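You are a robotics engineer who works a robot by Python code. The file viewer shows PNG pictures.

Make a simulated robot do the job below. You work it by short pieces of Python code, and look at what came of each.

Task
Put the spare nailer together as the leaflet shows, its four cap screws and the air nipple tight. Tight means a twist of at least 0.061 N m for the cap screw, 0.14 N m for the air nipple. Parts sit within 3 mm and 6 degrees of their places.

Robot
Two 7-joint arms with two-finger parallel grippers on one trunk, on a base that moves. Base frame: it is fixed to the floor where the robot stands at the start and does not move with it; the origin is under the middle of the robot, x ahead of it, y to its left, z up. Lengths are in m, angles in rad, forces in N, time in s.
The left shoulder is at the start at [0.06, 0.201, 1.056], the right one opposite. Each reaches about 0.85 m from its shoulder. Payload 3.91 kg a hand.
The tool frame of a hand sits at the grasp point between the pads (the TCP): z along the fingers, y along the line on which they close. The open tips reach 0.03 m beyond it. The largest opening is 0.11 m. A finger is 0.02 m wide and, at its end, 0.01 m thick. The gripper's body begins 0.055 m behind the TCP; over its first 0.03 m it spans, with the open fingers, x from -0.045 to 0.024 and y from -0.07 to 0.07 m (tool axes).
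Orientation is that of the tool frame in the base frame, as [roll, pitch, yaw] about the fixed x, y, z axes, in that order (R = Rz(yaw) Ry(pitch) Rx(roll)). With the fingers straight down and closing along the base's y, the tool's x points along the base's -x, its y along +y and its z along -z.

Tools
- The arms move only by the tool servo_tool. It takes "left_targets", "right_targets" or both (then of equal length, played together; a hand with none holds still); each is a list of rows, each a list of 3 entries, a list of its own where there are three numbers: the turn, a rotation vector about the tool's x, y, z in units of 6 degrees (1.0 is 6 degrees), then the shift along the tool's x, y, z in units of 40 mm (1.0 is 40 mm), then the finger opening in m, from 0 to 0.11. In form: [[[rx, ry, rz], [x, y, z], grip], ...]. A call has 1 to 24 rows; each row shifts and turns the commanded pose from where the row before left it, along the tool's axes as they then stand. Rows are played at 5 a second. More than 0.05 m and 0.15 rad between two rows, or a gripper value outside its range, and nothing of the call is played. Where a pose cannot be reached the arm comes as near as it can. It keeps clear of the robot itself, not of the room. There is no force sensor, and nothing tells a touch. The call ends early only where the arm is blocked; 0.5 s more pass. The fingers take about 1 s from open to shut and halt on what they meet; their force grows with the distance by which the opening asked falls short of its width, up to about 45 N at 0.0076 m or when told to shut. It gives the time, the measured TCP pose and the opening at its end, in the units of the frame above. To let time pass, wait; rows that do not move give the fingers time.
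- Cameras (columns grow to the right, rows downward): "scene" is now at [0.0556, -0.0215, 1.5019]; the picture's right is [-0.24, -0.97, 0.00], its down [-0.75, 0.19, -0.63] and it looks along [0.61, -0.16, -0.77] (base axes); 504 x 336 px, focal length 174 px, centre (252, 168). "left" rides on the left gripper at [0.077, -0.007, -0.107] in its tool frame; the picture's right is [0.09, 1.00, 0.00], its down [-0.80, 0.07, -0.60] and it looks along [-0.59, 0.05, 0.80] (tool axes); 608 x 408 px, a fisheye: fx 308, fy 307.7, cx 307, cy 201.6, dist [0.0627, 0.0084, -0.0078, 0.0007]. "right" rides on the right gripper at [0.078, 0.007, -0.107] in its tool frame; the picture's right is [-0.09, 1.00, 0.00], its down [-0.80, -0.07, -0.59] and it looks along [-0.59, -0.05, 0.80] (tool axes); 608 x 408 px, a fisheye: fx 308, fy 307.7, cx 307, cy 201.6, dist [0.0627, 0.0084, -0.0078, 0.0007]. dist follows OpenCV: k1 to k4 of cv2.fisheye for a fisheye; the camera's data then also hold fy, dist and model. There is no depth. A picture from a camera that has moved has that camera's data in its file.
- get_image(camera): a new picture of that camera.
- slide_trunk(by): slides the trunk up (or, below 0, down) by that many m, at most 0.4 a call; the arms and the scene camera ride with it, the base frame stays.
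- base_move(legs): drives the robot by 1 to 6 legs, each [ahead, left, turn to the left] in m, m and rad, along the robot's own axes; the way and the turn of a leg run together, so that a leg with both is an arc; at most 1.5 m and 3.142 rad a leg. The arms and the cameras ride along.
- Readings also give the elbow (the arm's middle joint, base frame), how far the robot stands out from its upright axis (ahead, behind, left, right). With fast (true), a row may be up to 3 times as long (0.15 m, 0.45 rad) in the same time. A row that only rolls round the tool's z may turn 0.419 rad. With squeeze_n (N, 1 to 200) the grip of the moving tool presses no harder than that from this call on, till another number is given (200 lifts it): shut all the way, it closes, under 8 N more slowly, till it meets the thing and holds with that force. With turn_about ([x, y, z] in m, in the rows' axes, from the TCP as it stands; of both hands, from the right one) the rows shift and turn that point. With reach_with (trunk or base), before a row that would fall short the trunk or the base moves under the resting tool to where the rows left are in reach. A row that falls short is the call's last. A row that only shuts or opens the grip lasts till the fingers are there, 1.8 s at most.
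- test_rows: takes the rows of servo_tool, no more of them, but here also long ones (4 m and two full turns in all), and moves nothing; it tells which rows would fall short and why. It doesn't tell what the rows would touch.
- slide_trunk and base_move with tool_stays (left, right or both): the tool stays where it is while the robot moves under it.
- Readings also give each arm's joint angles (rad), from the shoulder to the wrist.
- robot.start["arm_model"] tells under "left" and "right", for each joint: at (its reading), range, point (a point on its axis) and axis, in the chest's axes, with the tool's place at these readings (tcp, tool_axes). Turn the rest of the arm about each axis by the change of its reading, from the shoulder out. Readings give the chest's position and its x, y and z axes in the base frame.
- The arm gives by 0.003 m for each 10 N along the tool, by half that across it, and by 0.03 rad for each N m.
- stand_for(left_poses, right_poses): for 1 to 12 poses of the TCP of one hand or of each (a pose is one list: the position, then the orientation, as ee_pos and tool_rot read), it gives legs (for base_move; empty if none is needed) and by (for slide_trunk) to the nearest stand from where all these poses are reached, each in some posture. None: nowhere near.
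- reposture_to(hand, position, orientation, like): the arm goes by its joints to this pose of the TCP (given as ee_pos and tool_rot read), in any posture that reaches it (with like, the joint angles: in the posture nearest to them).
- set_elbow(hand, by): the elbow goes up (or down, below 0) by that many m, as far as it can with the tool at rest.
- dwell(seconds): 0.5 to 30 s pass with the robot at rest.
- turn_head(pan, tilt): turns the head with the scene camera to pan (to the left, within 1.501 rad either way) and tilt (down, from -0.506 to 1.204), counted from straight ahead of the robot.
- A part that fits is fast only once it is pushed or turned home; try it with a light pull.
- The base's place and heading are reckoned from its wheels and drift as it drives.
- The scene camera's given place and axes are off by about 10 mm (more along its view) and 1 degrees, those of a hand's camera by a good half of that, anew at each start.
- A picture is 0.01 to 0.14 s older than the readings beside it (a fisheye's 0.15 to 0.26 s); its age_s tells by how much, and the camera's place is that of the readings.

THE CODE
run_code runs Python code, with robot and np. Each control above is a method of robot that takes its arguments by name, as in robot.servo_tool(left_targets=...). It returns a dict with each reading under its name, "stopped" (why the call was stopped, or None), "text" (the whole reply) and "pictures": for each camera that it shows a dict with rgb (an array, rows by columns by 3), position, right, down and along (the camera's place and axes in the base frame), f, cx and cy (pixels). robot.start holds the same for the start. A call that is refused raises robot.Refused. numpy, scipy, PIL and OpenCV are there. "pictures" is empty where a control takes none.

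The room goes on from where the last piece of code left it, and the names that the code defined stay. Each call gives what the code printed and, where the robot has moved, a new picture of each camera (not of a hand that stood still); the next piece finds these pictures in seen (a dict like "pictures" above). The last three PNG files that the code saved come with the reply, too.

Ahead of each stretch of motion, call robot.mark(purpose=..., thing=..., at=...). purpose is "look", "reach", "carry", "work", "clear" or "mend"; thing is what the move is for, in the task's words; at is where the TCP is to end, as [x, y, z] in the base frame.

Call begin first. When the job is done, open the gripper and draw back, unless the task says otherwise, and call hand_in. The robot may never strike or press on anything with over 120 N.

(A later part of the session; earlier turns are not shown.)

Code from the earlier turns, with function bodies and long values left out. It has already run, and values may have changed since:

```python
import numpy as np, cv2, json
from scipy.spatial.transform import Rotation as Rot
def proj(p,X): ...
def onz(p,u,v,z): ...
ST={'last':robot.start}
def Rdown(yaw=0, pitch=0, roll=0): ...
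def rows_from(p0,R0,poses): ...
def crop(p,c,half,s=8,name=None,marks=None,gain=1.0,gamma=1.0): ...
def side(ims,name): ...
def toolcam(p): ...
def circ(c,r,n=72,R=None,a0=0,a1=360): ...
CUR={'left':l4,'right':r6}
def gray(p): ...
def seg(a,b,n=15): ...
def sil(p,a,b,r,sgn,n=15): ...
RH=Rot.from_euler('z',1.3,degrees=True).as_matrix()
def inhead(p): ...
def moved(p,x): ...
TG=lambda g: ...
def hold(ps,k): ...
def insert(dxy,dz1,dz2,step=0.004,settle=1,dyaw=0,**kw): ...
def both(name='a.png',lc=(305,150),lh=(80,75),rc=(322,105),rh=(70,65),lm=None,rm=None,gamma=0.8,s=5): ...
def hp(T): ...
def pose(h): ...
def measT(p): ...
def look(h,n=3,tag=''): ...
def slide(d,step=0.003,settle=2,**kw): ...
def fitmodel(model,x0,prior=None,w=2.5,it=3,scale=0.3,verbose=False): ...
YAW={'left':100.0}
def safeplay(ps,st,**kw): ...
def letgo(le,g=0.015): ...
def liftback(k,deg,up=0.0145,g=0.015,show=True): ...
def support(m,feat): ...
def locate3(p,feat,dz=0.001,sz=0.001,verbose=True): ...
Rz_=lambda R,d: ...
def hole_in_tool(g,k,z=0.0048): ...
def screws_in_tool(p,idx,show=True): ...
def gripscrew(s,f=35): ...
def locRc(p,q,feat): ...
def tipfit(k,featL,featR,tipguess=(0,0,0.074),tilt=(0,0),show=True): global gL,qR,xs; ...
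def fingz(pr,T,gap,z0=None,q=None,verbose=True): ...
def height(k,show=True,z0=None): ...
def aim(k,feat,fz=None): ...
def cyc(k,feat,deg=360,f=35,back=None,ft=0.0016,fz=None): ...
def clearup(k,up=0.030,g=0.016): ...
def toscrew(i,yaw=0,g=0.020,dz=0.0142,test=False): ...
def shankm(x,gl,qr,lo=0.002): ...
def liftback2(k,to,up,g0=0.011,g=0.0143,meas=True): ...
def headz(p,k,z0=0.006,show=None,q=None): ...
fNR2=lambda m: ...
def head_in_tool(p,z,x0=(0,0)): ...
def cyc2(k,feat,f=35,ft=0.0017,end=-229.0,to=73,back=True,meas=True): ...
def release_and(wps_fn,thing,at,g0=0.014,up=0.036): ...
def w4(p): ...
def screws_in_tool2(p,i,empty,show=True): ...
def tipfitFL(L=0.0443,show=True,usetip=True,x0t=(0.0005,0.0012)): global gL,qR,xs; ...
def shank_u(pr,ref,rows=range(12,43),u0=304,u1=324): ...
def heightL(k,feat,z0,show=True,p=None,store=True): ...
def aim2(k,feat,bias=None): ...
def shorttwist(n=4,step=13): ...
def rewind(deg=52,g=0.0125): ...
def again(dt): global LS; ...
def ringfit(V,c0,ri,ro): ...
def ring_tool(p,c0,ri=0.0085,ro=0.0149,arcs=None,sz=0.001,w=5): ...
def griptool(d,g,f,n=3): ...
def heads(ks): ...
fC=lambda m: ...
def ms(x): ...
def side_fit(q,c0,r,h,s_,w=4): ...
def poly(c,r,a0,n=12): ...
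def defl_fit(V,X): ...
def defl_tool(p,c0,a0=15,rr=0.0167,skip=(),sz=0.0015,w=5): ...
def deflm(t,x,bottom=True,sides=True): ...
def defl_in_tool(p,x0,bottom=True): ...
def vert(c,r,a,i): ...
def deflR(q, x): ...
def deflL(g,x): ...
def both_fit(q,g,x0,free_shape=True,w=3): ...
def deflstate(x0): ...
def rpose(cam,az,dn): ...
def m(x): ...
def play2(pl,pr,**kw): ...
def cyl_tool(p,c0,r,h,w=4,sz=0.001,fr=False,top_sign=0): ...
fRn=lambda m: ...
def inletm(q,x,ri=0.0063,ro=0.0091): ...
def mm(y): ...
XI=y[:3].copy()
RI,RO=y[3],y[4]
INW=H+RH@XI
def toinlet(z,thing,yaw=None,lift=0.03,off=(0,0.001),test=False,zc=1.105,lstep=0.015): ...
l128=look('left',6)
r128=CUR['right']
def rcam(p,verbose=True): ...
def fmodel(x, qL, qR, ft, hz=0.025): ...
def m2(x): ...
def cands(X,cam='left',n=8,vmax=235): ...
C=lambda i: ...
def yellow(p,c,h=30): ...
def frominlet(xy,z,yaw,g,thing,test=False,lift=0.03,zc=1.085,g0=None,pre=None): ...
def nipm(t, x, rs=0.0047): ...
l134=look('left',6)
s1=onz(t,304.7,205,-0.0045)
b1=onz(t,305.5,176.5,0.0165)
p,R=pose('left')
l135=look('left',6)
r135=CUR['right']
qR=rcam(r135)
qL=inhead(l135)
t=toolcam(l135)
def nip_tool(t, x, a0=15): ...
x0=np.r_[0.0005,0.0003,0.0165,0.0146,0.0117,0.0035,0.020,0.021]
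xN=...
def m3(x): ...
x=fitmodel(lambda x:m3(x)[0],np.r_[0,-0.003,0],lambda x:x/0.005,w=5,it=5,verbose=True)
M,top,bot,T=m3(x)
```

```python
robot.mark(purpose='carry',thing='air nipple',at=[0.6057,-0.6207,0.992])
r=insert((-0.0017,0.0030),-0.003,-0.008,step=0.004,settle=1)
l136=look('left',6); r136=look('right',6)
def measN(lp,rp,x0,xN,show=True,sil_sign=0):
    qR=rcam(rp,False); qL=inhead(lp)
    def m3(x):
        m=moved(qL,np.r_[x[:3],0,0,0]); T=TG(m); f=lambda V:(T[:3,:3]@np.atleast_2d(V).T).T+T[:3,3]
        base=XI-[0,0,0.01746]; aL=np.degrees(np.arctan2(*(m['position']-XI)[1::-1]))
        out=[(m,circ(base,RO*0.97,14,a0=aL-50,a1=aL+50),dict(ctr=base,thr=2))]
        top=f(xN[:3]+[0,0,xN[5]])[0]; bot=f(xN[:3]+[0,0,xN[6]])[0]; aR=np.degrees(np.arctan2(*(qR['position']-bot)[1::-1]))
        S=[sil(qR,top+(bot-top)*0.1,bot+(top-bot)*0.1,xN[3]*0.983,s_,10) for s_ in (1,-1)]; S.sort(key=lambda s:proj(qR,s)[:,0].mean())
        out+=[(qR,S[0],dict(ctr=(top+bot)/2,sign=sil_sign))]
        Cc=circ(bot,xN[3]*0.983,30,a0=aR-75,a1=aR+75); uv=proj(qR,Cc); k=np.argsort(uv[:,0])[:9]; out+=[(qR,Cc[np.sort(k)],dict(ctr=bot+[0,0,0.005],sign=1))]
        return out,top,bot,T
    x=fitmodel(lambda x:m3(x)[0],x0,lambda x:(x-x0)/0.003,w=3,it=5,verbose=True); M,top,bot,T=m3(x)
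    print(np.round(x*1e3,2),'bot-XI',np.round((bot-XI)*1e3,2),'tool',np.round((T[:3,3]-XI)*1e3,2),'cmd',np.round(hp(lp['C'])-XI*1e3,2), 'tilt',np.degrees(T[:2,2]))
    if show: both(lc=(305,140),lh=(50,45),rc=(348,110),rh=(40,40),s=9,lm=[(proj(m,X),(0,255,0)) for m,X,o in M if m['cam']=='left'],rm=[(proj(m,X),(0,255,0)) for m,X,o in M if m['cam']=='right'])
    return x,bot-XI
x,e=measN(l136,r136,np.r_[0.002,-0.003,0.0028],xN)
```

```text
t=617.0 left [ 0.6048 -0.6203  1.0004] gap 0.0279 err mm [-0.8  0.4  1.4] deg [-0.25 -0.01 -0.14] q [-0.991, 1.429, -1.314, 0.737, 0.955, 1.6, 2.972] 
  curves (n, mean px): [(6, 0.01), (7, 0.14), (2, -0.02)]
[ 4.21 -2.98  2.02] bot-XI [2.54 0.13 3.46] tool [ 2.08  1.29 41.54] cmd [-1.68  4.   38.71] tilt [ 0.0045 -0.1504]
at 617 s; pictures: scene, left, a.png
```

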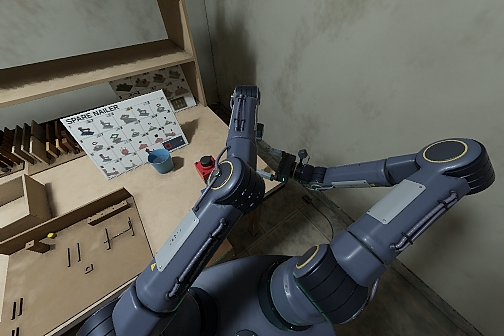

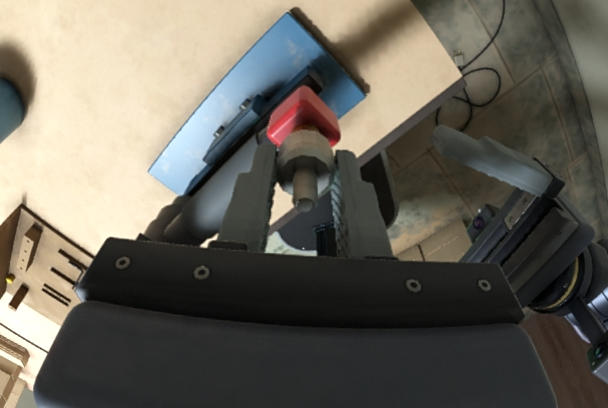

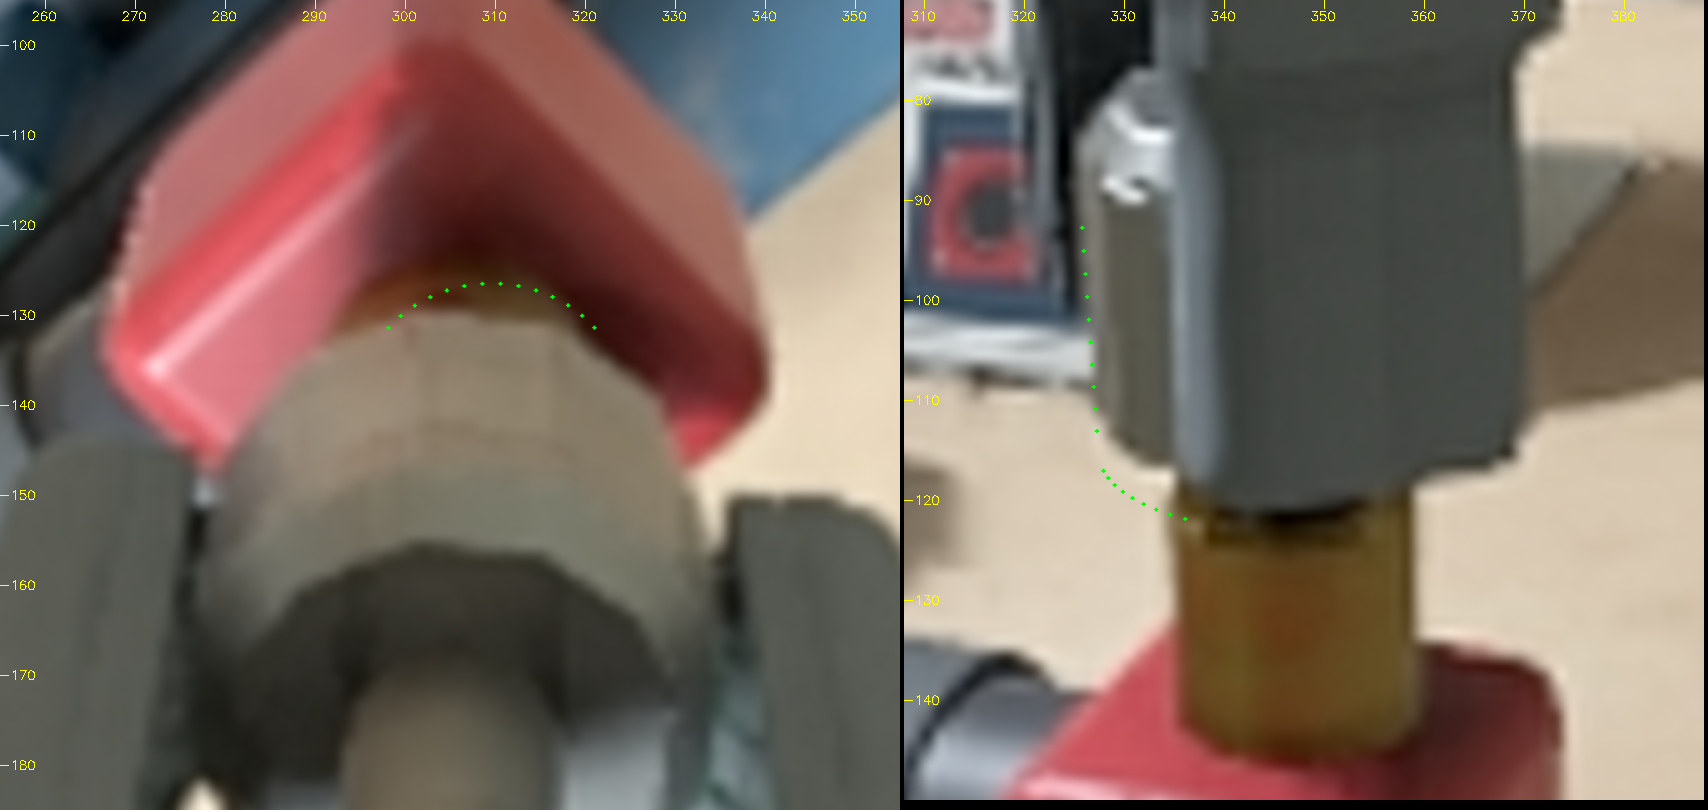

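```python
def blockedges(q,B,keep=None,n=8):
    # B: cx,cy,ztop,hx,hy,height,rr (relative to XI)
    c=XI+np.array([B[0],B[1],B[2]-B[5]/2]); rr=B[6]; h=np.array([B[3],B[4],B[5]/2])-rr; cam=q['position']; out=[]
    for ax in range(3):
        i,j=[k for k in range(3) if k!=ax]
        for si in (1,-1):
            for sj in (1,-1):
                a=c.copy(); a[i]+=si*h[i]; a[j]+=sj*h[j]; b=a.copy(); a[ax]-=h[ax]*0.9; b[ax]+=h[ax]*0.9
                fi=(cam[i]-a[i])*si>rr; fj=(cam[j]-a[j])*sj>rr
                key=(ax,si,sj)
                if (keep is None and fi==fj) or (keep is not None and key not in keep): continue
                o=np.zeros(3); o[i]=si; o[j]=sj
                S=max([sil(q,a,b,rr,s_,n) for s_ in (1,-1)],key=lambda s:(s[0]-a)@o)
                out.append((key,S if keep is None else S[keep[key]],c))
    return out
def redness(p):
    im=p['f32']; return (im[...,0]-0.5*(im[...,1]+im[...,2]))/(im.sum(2)/3+20)
B0=np.array([0,0,-0.01746,0.018,0.018,0.040,0.004])
views=[moved(inhead(l128),np.r_[0.00042,-0.00156,0.00067,0,0,0]),rcam(r128,False),moved(inhead(l135),np.r_[0.002,-0.0037,0.0029,0,0,0])]
ims=[]
for q,c in zip(views,((305,120),(348,160),(305,120))):
    im=crop(q,c,(50,50),7,marks=[(proj(q,S),(0,255,0)) for k,S,_ in blockedges(q,B0)])
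    for k,S,_ in blockedges(q,B0):
        u,v=(proj(q,S).mean(0)-np.array(c)+50)*7; cv2.putText(im,str(k),(int(u),int(v)),0,0.45,(0,255,255),1)
    ims.append(im)
side(ims,'a.png')
```

```text
at 617 s; pictures: none, as the robot has not moved
```

View /workdir/runs/start0/a.png

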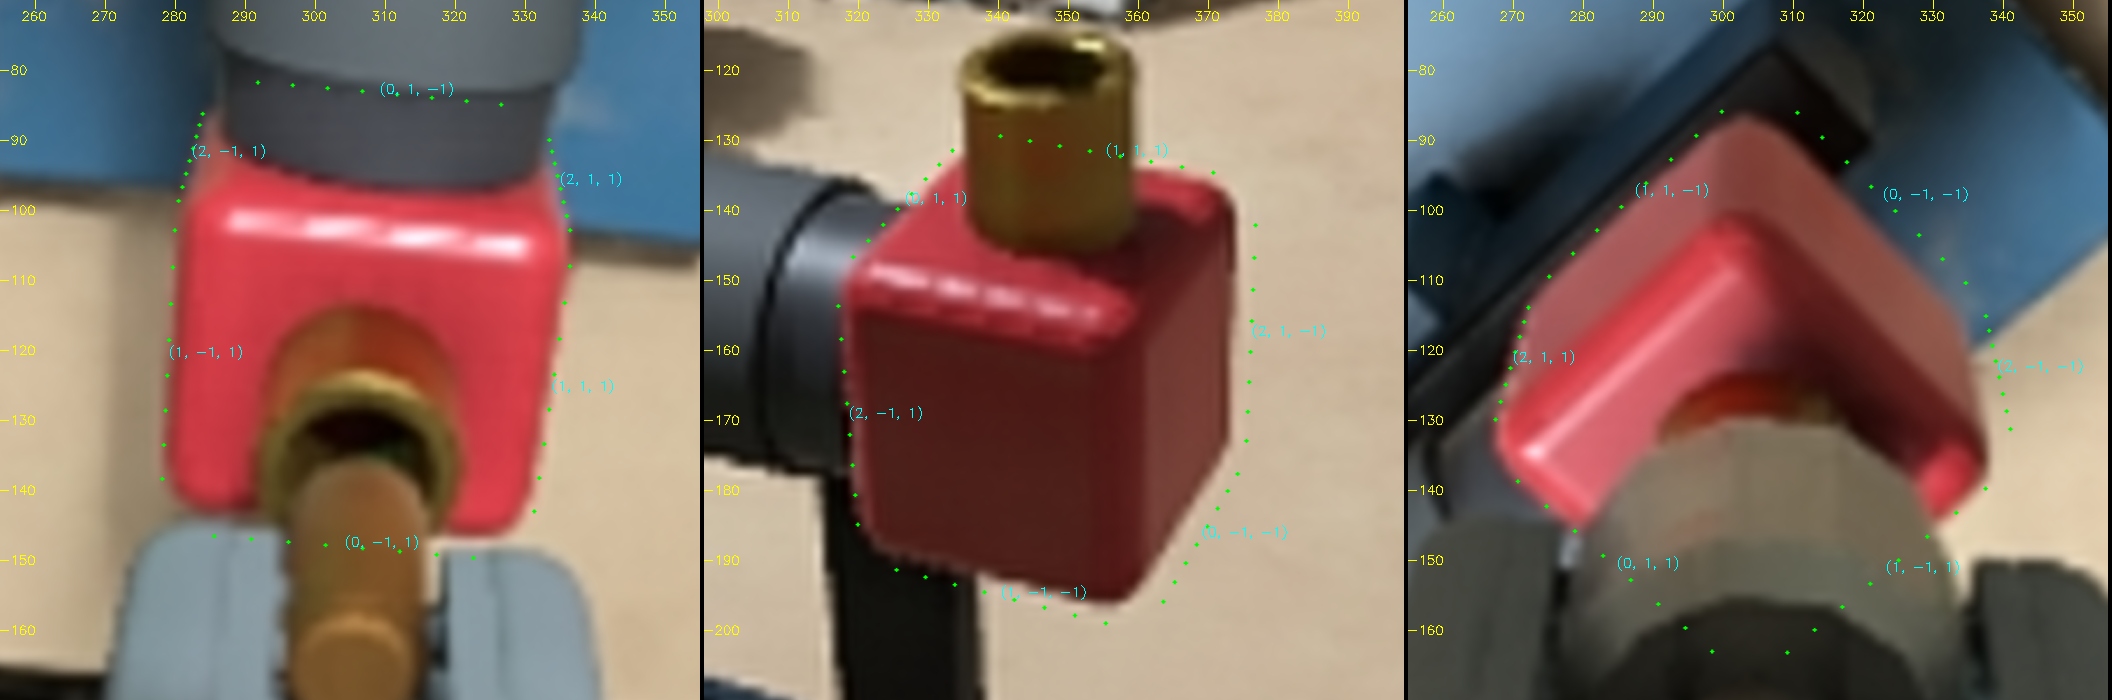

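```python
RED=dict(ch=[0.7,-0.35,-0.35],sign=-1,thr=3)
al=slice(0,8)
kA={(2,-1,1):slice(2,8),(2,1,1):slice(2,8),(1,-1,1):al,(1,1,1):al}
kR={(0,1,1):slice(0,7),(2,-1,1):al,(1,-1,-1):al,(0,-1,-1):al,(2,1,-1):al,(1,1,1):slice(0,3)}
def mb(x):
    B=np.r_[x[0],x[1],-0.01746,x[2],x[3],x[4],x[5]]; m=moved(views[0],np.r_[x[6:9],0,0,0]); qR=views[1]
    out=[(m,S,dict(ctr=c,**RED)) for k,S,c in blockedges(m,B,kA)]+[(qR,S,dict(ctr=c,**RED)) for k,S,c in blockedges(qR,B,kR)]
    aL=np.degrees(np.arctan2(*(m['position']-XI)[1::-1])); base=XI-[0,0,0.01746]
    out+=[(m,circ(XI,RI,16,a0=aL-70,a1=aL+70),dict(ctr=XI,sign=1)),(m,circ(base,RO*0.97,14,a0=aL-65,a1=aL+65),dict(ctr=base))]
    out+=[(m,S,dict(ctr=c,**RED)) for k,S,c in blockedges(m,B,{(0,-1,1):slice(6,8)})]
    return out
x=fitmodel(mb,np.r_[0,0.001,0.018,0.017,0.039,0.004,0,0,0],lambda x:np.r_[x[6:9]/0.001,(x[5]-0.004)/0.002],w=3,it=5,verbose=True); print(np.round(x*1e3,2))
BL=np.r_[x[0],x[1],-0.01746,x[2],x[3],x[4],x[5]]
def occl(p,S,g=0.028):
    uv=proj(p,S); u,v=uv.T
    return ((np.hypot(u-305.5,v-160)<33)|(v>143+(u-260)*0.06))
def locB(lp,x0,sig=0.004,w=3.5,sz=None,verbose=True):
    q=inhead(lp); m0=moved(q,np.r_[x0,0,0,0]); keep={}
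    for k,S,c in blockedges(m0,BL):
        ok=~occl(m0,S)
        if k[0]==0 and k[1]==1 and k[2]==-1: continue
        if ok.sum()>=3: keep[k]=np.nonzero(ok)[0]
    def md(x):
        m=moved(q,np.r_[x,0,0,0]); return [(m,S,dict(ctr=c,**RED)) for k,S,c in blockedges(m,BL,keep)]
    x=fitmodel(md,x0,lambda x:(x-x0)/np.array([sig,sig,sz or sig]),w=w,it=5,verbose=verbose); M=md(x); T=TG(M[0][0])
    return x,M,T
ims=[]
for lp in (l135,l136):
    x,M,T=locB(lp,np.r_[0.002,-0.0037,0.0029]); bot=(T@np.r_[xN[:2],0.036,1])[:3]
    print(np.round(x*1e3,2),'tool',np.round((T[:3,3]-XI)*1e3,2),'nipple',np.round((bot-XI)*1e3,2))
    ims.append(crop(lp,(305,120),(50,45),8,marks=[(proj(m,X),(0,255,0)) for m,X,o in M]))
ims.append(crop(r128,(348,160),(40,45),7,marks=[(proj(views[1],S),(0,255,0)) for k,S,_ in blockedges(views[1],BL)]))
side(ims,'b.png')
```

```text
curves (n, mean px): [(8, 0.15), (8, 0.09), (6, -0.09), (6, 0.04), (7, 0.82), (8, 0.19), (3, -0.02), (8, -0.07), (8, -0.11), (8, -0.27), (11, -0.29), (14, 0.16), (1, -0.57)]
[-0.01  1.29 17.74 17.54 38.89  5.9  -0.19  0.43  1.02]
  curves (n, mean px): [(8, 0.11), (8, -0.12), (8, 0.01), (8, -0.09)]
[ 1.16 -3.43  0.33] tool [ 0.64 -2.76 50.71] nipple [ 1.12 -3.89 14.71]
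  curves (n, mean px): [(8, 0.03), (8, -0.11), (8, 0.02), (8, -0.09)]
[ 0.71 -3.82  1.05] tool [-1.43  0.45 40.57] nipple [-0.96 -0.71  4.57]
at 617 s; pictures: none, as the robot has not moved
```

View /workdir/runs/start0/b.png

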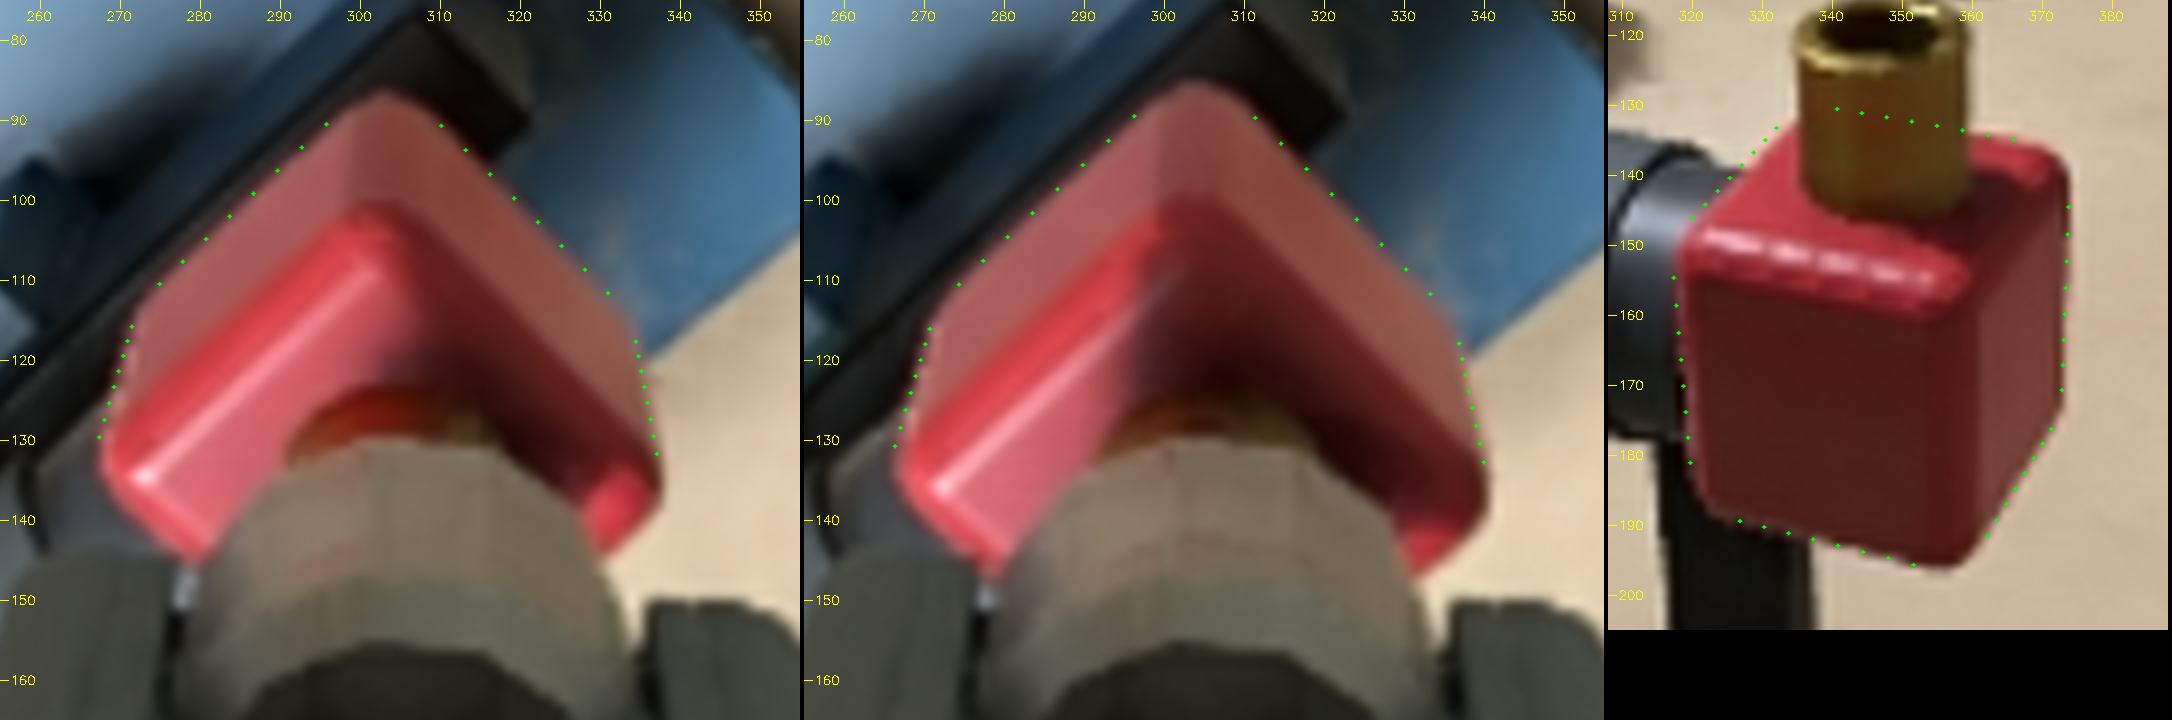

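```python
def joint(lp,rp,x0,xN0,a0=15,right=True):
    qR=rcam(rp,False); q=inhead(lp); t=toolcam(lp); m0=moved(q,np.r_[x0,0,0,0]); keep={}
    for k,S,c in blockedges(m0,BL):
        ok=~occl(m0,S)
        if ok.sum()>=3 and k!=(0,1,-1): keep[k]=np.nonzero(ok)[0]
    def md(x):
        m=moved(q,np.r_[x[:3],0,0,0]); T=TG(m); n=x[3:]; f=lambda V:(T[:3,:3]@np.atleast_2d(V).T).T+T[:3,3]
        out=[(m,S,dict(ctr=c,**RED)) for k,S,c in blockedges(m,BL,keep)]+[(t,X,o) for X,o in nip_tool(t,n,a0)]
        ang=np.radians(a0+30*np.arange(12)); V=np.c_[np.cos(ang),np.sin(ang),0*ang]*n[3]+n[:3]
        Vb=f(V+[0,0,n[6]]); Vt=f(V+[0,0,n[5]]); uv=proj(qR,Vb); il=np.argmin(uv[:,0]); ir=np.argmax(uv[:,0]); cb=Vb.mean(0)
        out+=[(qR,seg(Vb[il]*0.92+Vt[il]*0.08,Vt[il]*0.9+Vb[il]*0.1,10),dict(ctr=cb+[0,0,0.01]))]
        if right: out+=[(qR,seg(Vb[ir]*0.95+Vt[ir]*0.05,Vt[ir]*0.3+Vb[ir]*0.7,4),dict(ctr=cb+[0,0,0.003],w=2))]
        s=1 if uv[(il+1)%12,1]>uv[(il-1)%12,1] else -1
        for j in (0,1):
            a,b=Vb[(il+s*j)%12],Vb[(il+s*(j+1))%12]; out+=[(qR,seg(a+(b-a)*0.15,a+(b-a)*(0.85 if j==0 else 0.7),4),dict(ctr=cb+[0,0,0.005],sign=1))]
        return out,cb,T
    X0=np.r_[x0,xN0]
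    x=fitmodel(lambda x:md(x)[0],X0,lambda x:np.r_[(x[:3]-x0)/0.004,(x[5]-xN0[2])/0.002,(x[6]-0.0147)/0.0003],w=2.5,it=5,verbose=True); M,cb,T=md(x)
    print(np.round(x*1e3,2),'\nbot-XI',np.round((cb-XI)*1e3,2),'tool',np.round((T[:3,3]-XI)*1e3,2),'cmd',np.round(hp(lp['C'])-XI*1e3,2))
    tip=(T@np.array([[-0.009,0.0145,0.0325,1],[0.009,0.0145,0.0325,1],[-0.009,0.022,0.0325,1],[0.009,0.022,0.0325,1]]).T).T[:,:3]
    both(lc=(305,150),lh=(45,65),rc=(348,108),rh=(35,35),s=8,lm=[(proj(m,X),(0,255,0)) for m,X,o in M if m['cam']=='left'],rm=[(proj(m,X),(0,255,0)) for m,X,o in M if m['cam']=='right']+[(proj(qR,tip),(255,0,255))])
    side([crop(lp,(305,150),(45,65),7,marks=[(proj(m,X),(0,255,0)) for m,X,o in M if m['cam']=='left']),crop(rp,(348,108),(35,35),13,gamma=0.7,marks=[(proj(m,X),(0,255,0)) for m,X,o in M if m['cam']=='right']+[(proj(qR,tip),(255,0,255))])],'c.png')
    return x,cb-XI
x,e=joint(l136,r136,np.r_[0.0015,-0.0045,0.003],xN)
```

```text
curves (n, mean px): [(8, -0.18), (8, -0.2), (8, 0.21), (8, -0.09), (4, -0.07), (4, 0.15), (4, 0.29), (4, -0.06), (4, -0.06), (3, 0.57), (4, -0.21), (4, 0.04), (4, 0.23), (4, 0.09), (4, -0.1), (4, 0.05), (2, -0.04), (8, 0.03), (8, 0.23), (13, -0.12), (8, 0.18), (4, -0.82), (0, None), (2, -0.5)]
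[ 0.56 -3.73 -0.1   2.54  0.22 13.46 14.73 11.56  2.06 20.78 20.68] 
bot-XI [-0.09 -1.62  5.19] tool [-1.58  0.54 39.42] cmd [-1.68  4.   38.71]
at 617 s; pictures: a.png, c.png
```

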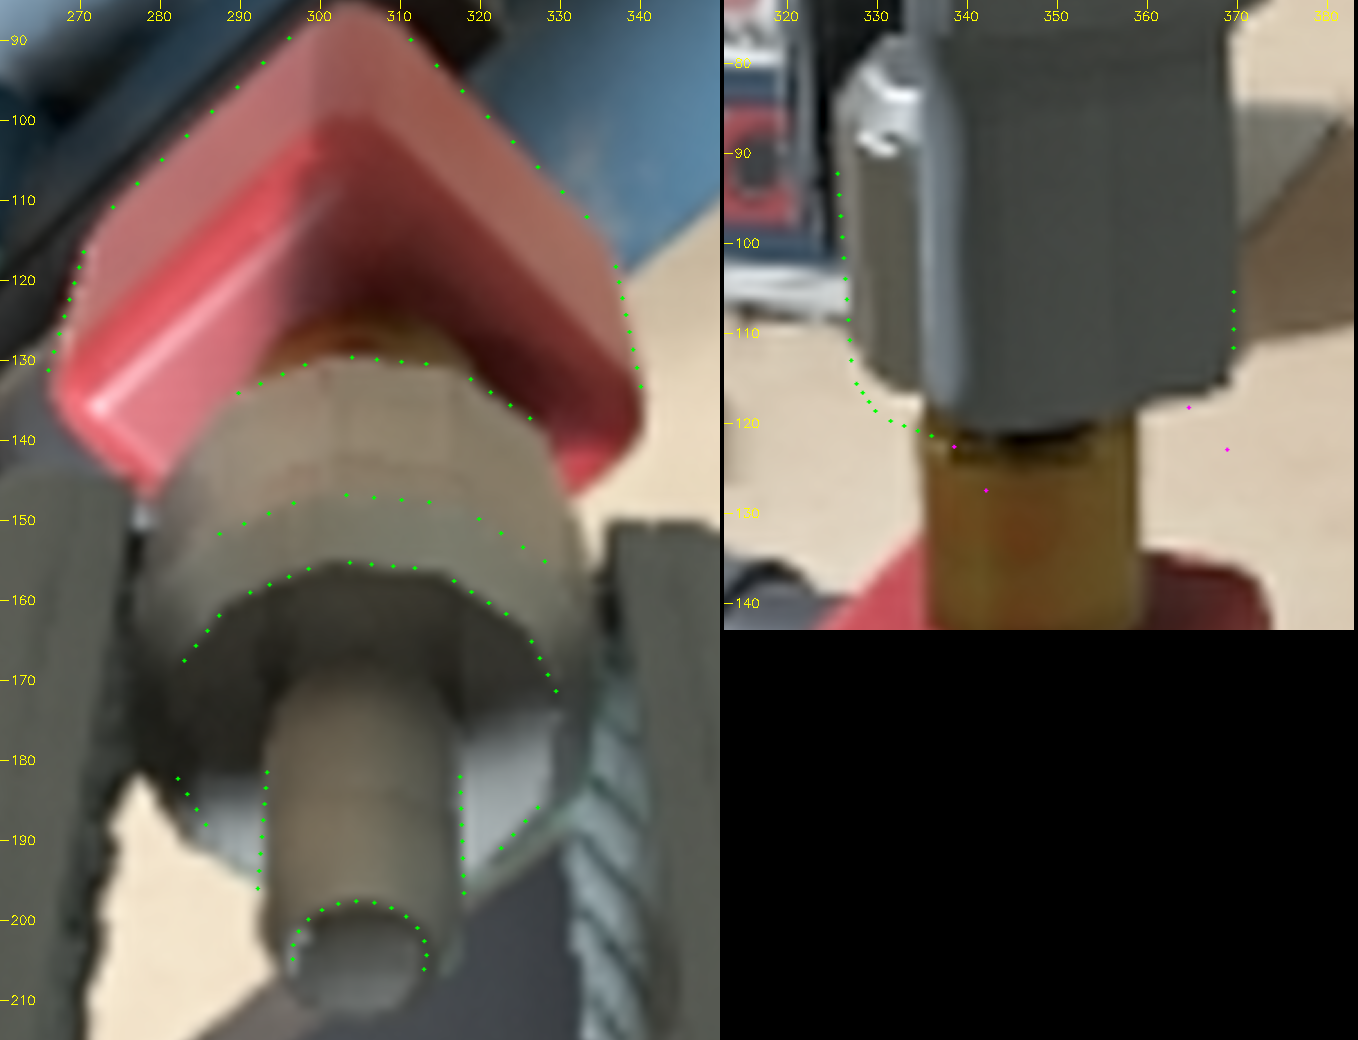

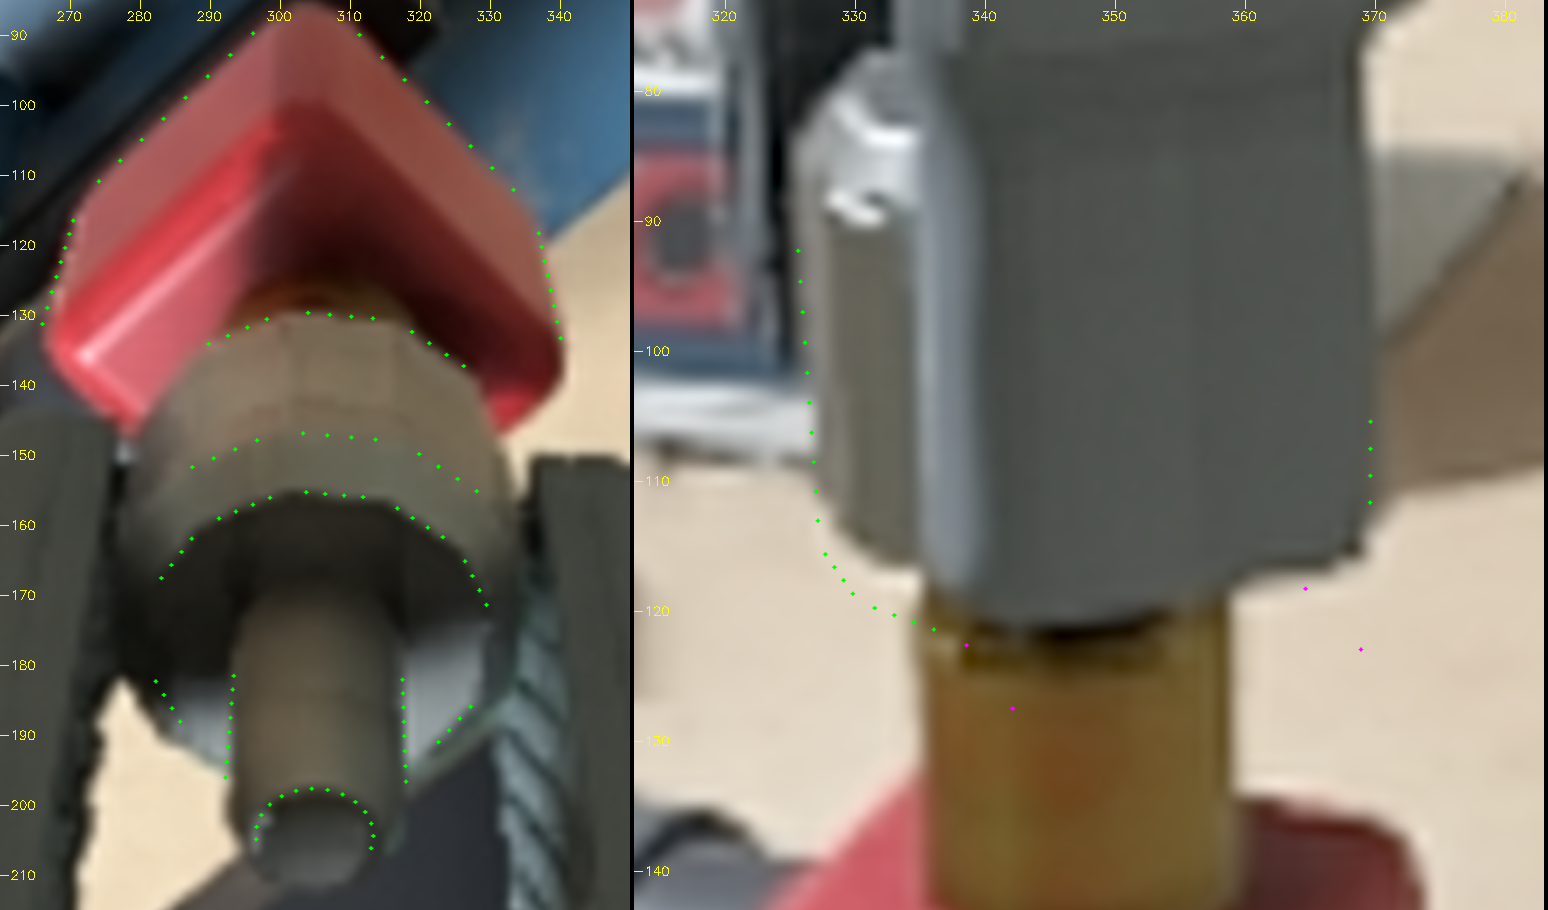

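```python
r=insert((0.0001,0.0013),-0.002,-0.0095,step=0.0035,settle=1)
l137=look('left',6); r137=look('right',6)
x,M,T=locB(l137,np.r_[0.001,-0.004,0.003],sz=0.0005); print(np.round(x*1e3,2),'tool',np.round((T[:3,3]-XI)*1e3,2),'nipple',np.round(((T@np.r_[xN[:2],0.036,1])[:3]-XI)*1e3,2))
side([crop(l137,(305,150),(45,65),7),crop(r136,(348,115),(32,40),11,gamma=0.7),crop(r137,(348,115),(32,40),11,gamma=0.7)],'a.png')
```

```text
t=618.5 left [ 0.6048 -0.6204  0.9928] gap 0.0279 err mm [-0.9 -1.   5.3] deg [-0.49 -0.08 -0.2 ] q [-0.995, 1.436, -1.307, 0.759, 0.956, 1.578, 2.96] 
  curves (n, mean px): [(8, 0.27), (8, 0.02), (8, -0.6), (8, -0.32)]
[ 1.21 -3.21  2.2 ] tool [-1.28  1.14 34.7 ] nipple [-0.78 -0.23 -1.28]
at 619 s; pictures: scene, left
```

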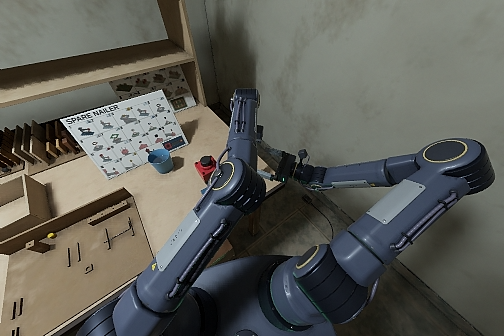

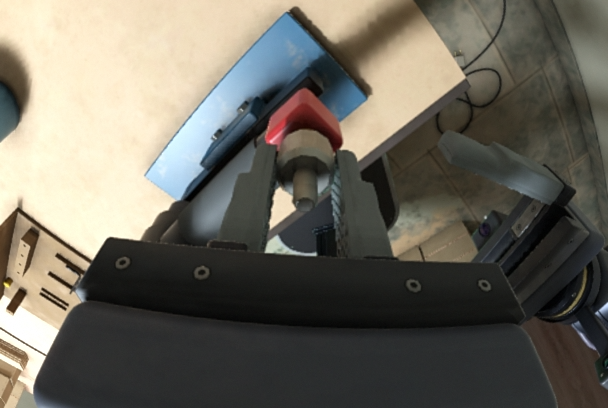

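View /workdir/runs/start0/a.png

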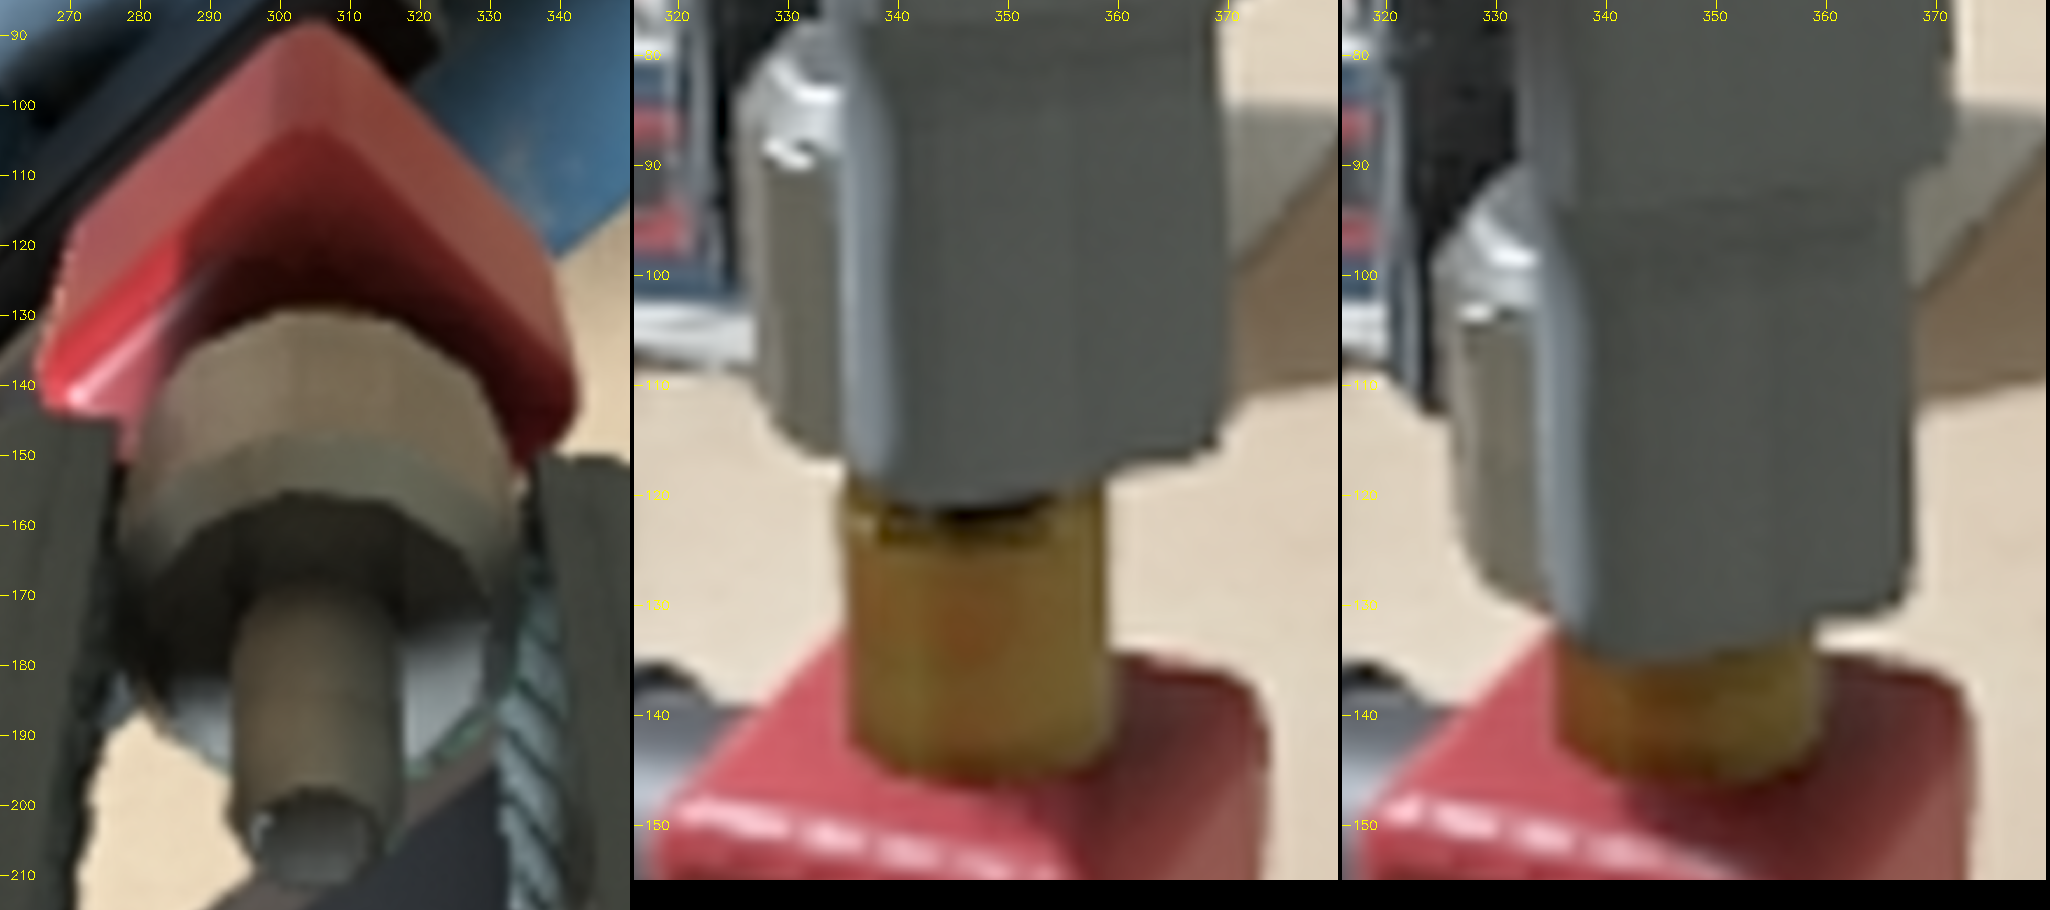

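```python
def track(p,q,c,hw,hh,guess=(0,0),aff=False):
    a=gray(p); b=gray(q); u,v=int(c[0]),int(c[1]); t=a[v-hh:v+hh,u-hw:u+hw]
    M=np.array([[1,0,u-hw+guess[0]],[0,1,v-hh+guess[1]]],np.float32)
    cc,M=cv2.findTransformECC(t,b,M,cv2.MOTION_AFFINE if aff else cv2.MOTION_TRANSLATION,(3,80,1e-5),None,1)
    return M@np.array([hw,hh,1])-[u,v],cc
d1=track(r135,r136,(336,72),5,9,(-5,15)); d2=track(r136,r137,(331,86),5,9,(-1,14)); bg=[track(a,b,(348,175),22,18)[0] for a,b in ((r135,r136),(r136,r137))]
print(d1,d2,bg)
qR=rcam(r136,False); P=XI+np.array([-0.009,0.009,0.026]); J=np.array([(proj(qR,P+np.eye(3)[i]*0.001)-proj(qR,P)) for i in range(3)]); print('px per mm',J)
for lp in (l135,l136,l137): print(np.round(lp['tp'],4),np.round(measT(lp)[:3,3],4),np.round(lp['C'][:3,3],4), np.round(np.degrees(Rot.from_matrix(measT(lp)[:3,:3]@lp['C'][:3,:3].T).as_rotvec()),2))
print(ST['last']['text'][:900])
```

```text
(array([-5.5378, 14.7106]), 0.9363451504838217) (array([-1.0214, 14.3402]), 0.9192055115911182) [array([-0.021 , -0.0118]), array([-0.0771, -0.2799])]
px per mm [[ 0.6463 -0.5002]
 [-1.385  -0.1348]
 [-0.0994 -1.437 ]]
[ 0.6057 -0.6243  1.0108] [ 0.6065 -0.6242  1.0111] [ 0.6073 -0.6237  1.01  ] [-0.18 -0.06 -0.1 ]
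[ 0.6039 -0.62    1.0001] [ 0.6048 -0.6203  1.0004] [ 0.6056 -0.6207  0.999 ] [-0.25 -0.01 -0.14]
[ 0.6043 -0.6198  0.9926] [ 0.6048 -0.6204  0.9928] [ 0.6056 -0.6194  0.9875] [-0.49 -0.08 -0.2 ]
clock: 618.5
left_ee_pos: [0.6043, -0.6198, 0.9926]
left_tool_rot: [3.138, -0.008, -0.841]
left_finger_gap: 0.0279
left_joint angles: [-0.995, 1.436, -1.307, 0.759, 0.956, 1.578, 2.96]
left_elbow: [0.3557, -0.4252, 1.1948]
right_ee_pos: [0.5144, -0.6437, 0.977]
right_tool_rot: [3.125, -1.52, 0.537]
right_finger_gap: 0.11
right_joint angles: [1.047, 0.745, 0.644, 2.091, 1.401, 0.826, 0.243]
right_elbow: [0.1367, -0.7928, 1.2199]
left joints allow a turn about the tool's z of: [6.283, 0.0]
trunk travel left (down, up): [-0.501, 0.089]
robot x, y, heading: [0.1505, -0.2862, -0.386]
stands out: [0.643, 0.287, 0.295, 0.555]
chest position: [0.1502, -0.2926, 1.0571]
chest axes: [[0.9277, -0.3733, -0.0014], [0.3733, 0.9277, 0.0018], [0.0007, -0.0022, 1.0]]
head pan, tilt: [-0.248, 0.883]
at 619 s; pictures: none, as the robot has not moved
```

```python
r=slide((0,0,-0.003),step=0.003,settle=1)
l138=look('left',6); r138=look('right',6)
d=track(r137,r138,(330,100),5,9,(0,2)); print(d,track(r137,r138,(348,175),22,18), 'in hand',track(l137,l138,(305,165),22,18))
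side([crop(l138,(305,150),(45,65),7),crop(r137,(348,115),(32,40),11,gamma=0.7),crop(r138,(348,115),(32,40),11,gamma=0.7)],'b.png')
```

```text
t=619.2 left [ 0.6047 -0.6202  0.9925] gap 0.0279 err mm [-0.9 -0.8  8. ] deg [-0.55 -0.22 -0.17] q [-0.997, 1.436, -1.307, 0.761, 0.955, 1.574, 2.96] 
(array([0.5766, 0.4246]), 0.9019527701563923) (array([0.468, 0.133]), 0.9965992908999544) in hand (array([-0.0284, -0.0475]), 0.9992505959169502)
at 619 s; pictures: scene
```

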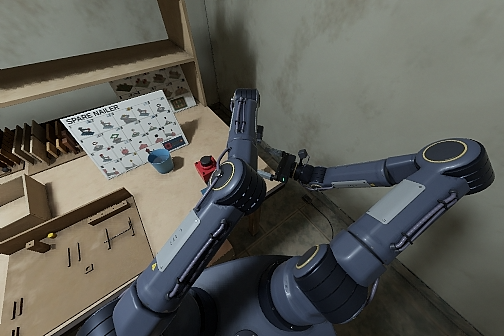

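View /workdir/runs/start0/b.png

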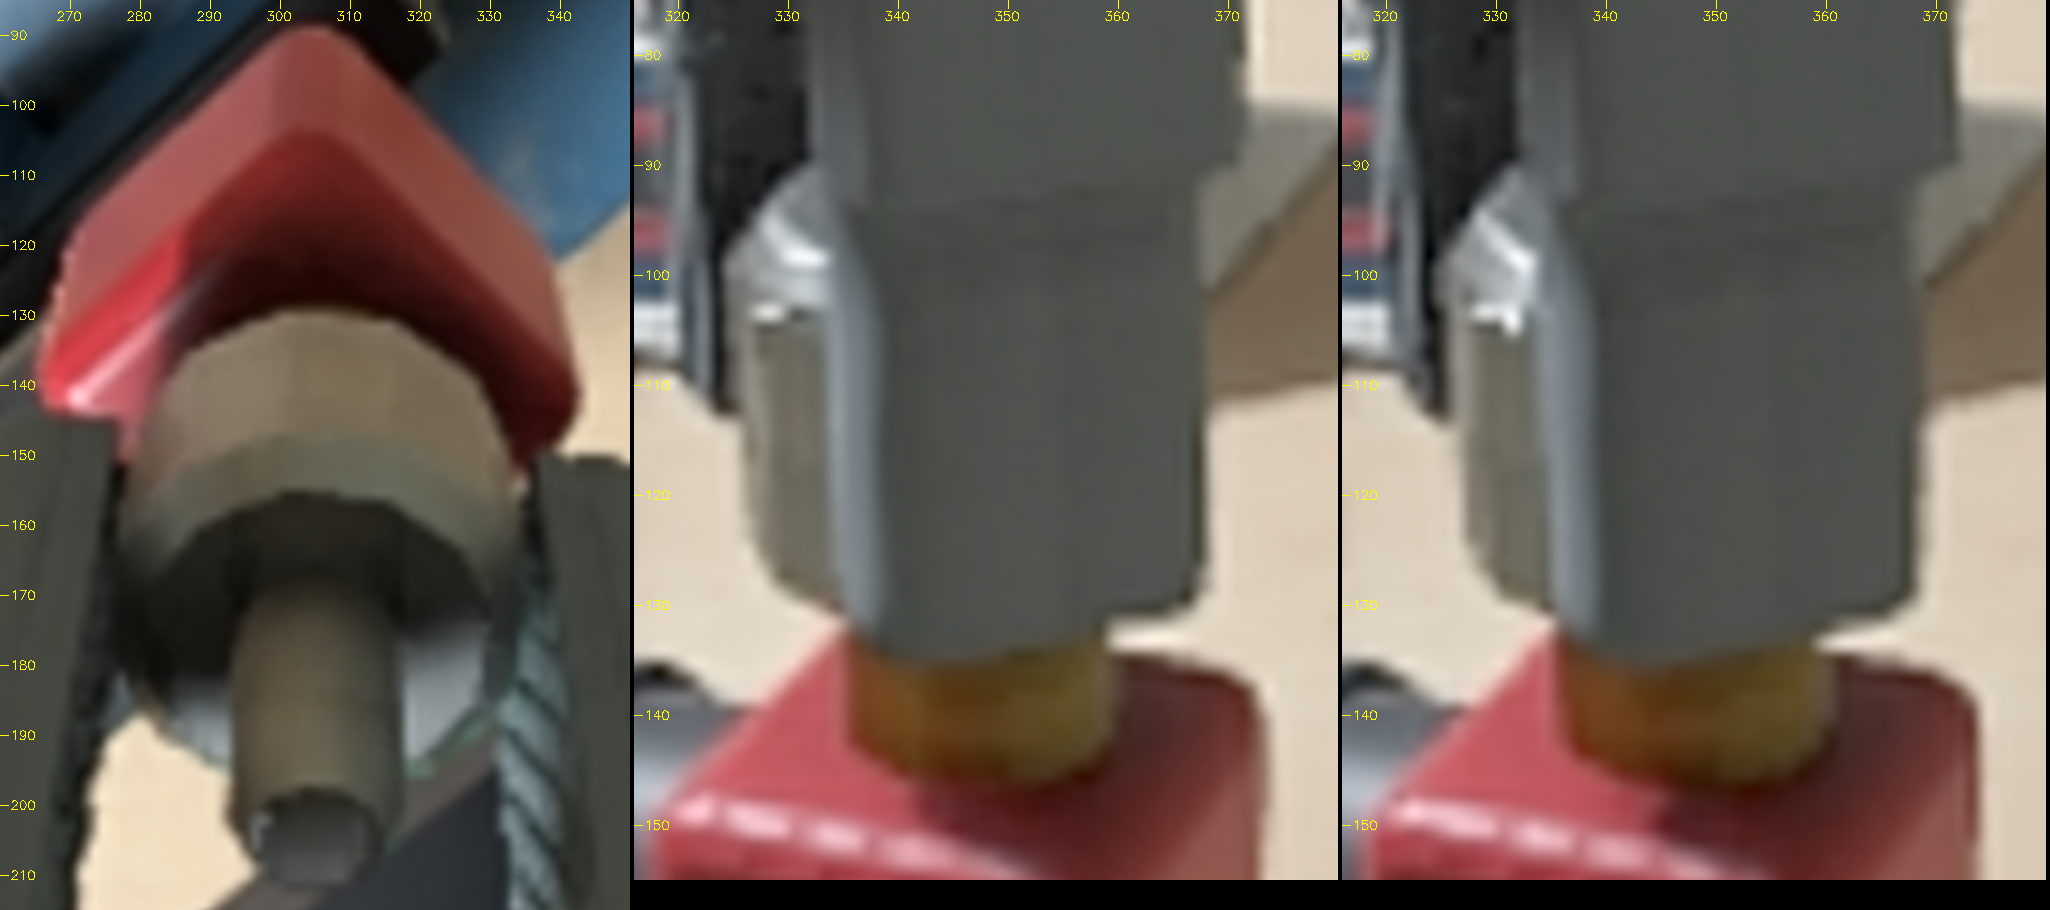

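```python
ECC=np.array([0.0009,0.0003,0])
def nstroke(deg,dz=0,dzs=0,dxy=(0,0),step=0.33,settle=2,g=0.0,ecc=None,**kw):
    ecc=ECC if ecc is None else ecc
    p,R=pose('left'); ps=[]; c=p+R@ecc+[0,0,dz]
    if abs(dz)>1e-5: ps.append((p+[0,0,dz],R,g))
    n=int(np.ceil(abs(np.radians(deg))/step-1e-9))+1; w=np.ones(n); w[0]=w[-1]=0.5
    for f in np.cumsum(w)/w.sum():
        R1=R@Rot.from_euler('z',deg*f,degrees=True).as_matrix()
        ps.append((c+RH@np.r_[np.array(dxy)*f,dzs*f]-R1@ecc,R1,g))
    r=safeplay(hold(ps,settle),(p,R),**kw); YAW['left']-=deg; look('left',6); look('right',6); return r
robot.mark(purpose='work',thing='air nipple',at=[0.6056,-0.6205,0.986])
r=nstroke(180,dz=0.0025,dzs=-0.0006,dxy=(0,-0.0012))
l139=CUR['left']; r139=CUR['right']
print('in hand',track(l138,l139,(305,165),22,18))
side([crop(l139,(305,150),(45,65),7),crop(r138,(348,115),(32,40),11,gamma=0.7),crop(r139,(348,115),(32,40),11,gamma=0.7)],'c.png')
```

```text
t=622.1 left [ 0.6082 -0.6236  0.9925] gap 0.0279 err mm [ 1.8 -1.3  6.1] deg [-0.33 -0.45 -0.11] q [-0.925, 1.332, -0.942, 0.726, 0.6, 1.48, -0.065] 
in hand (array([ 4.596 , 12.0386]), 0.662129223837611)
at 622 s; pictures: scene, left
```

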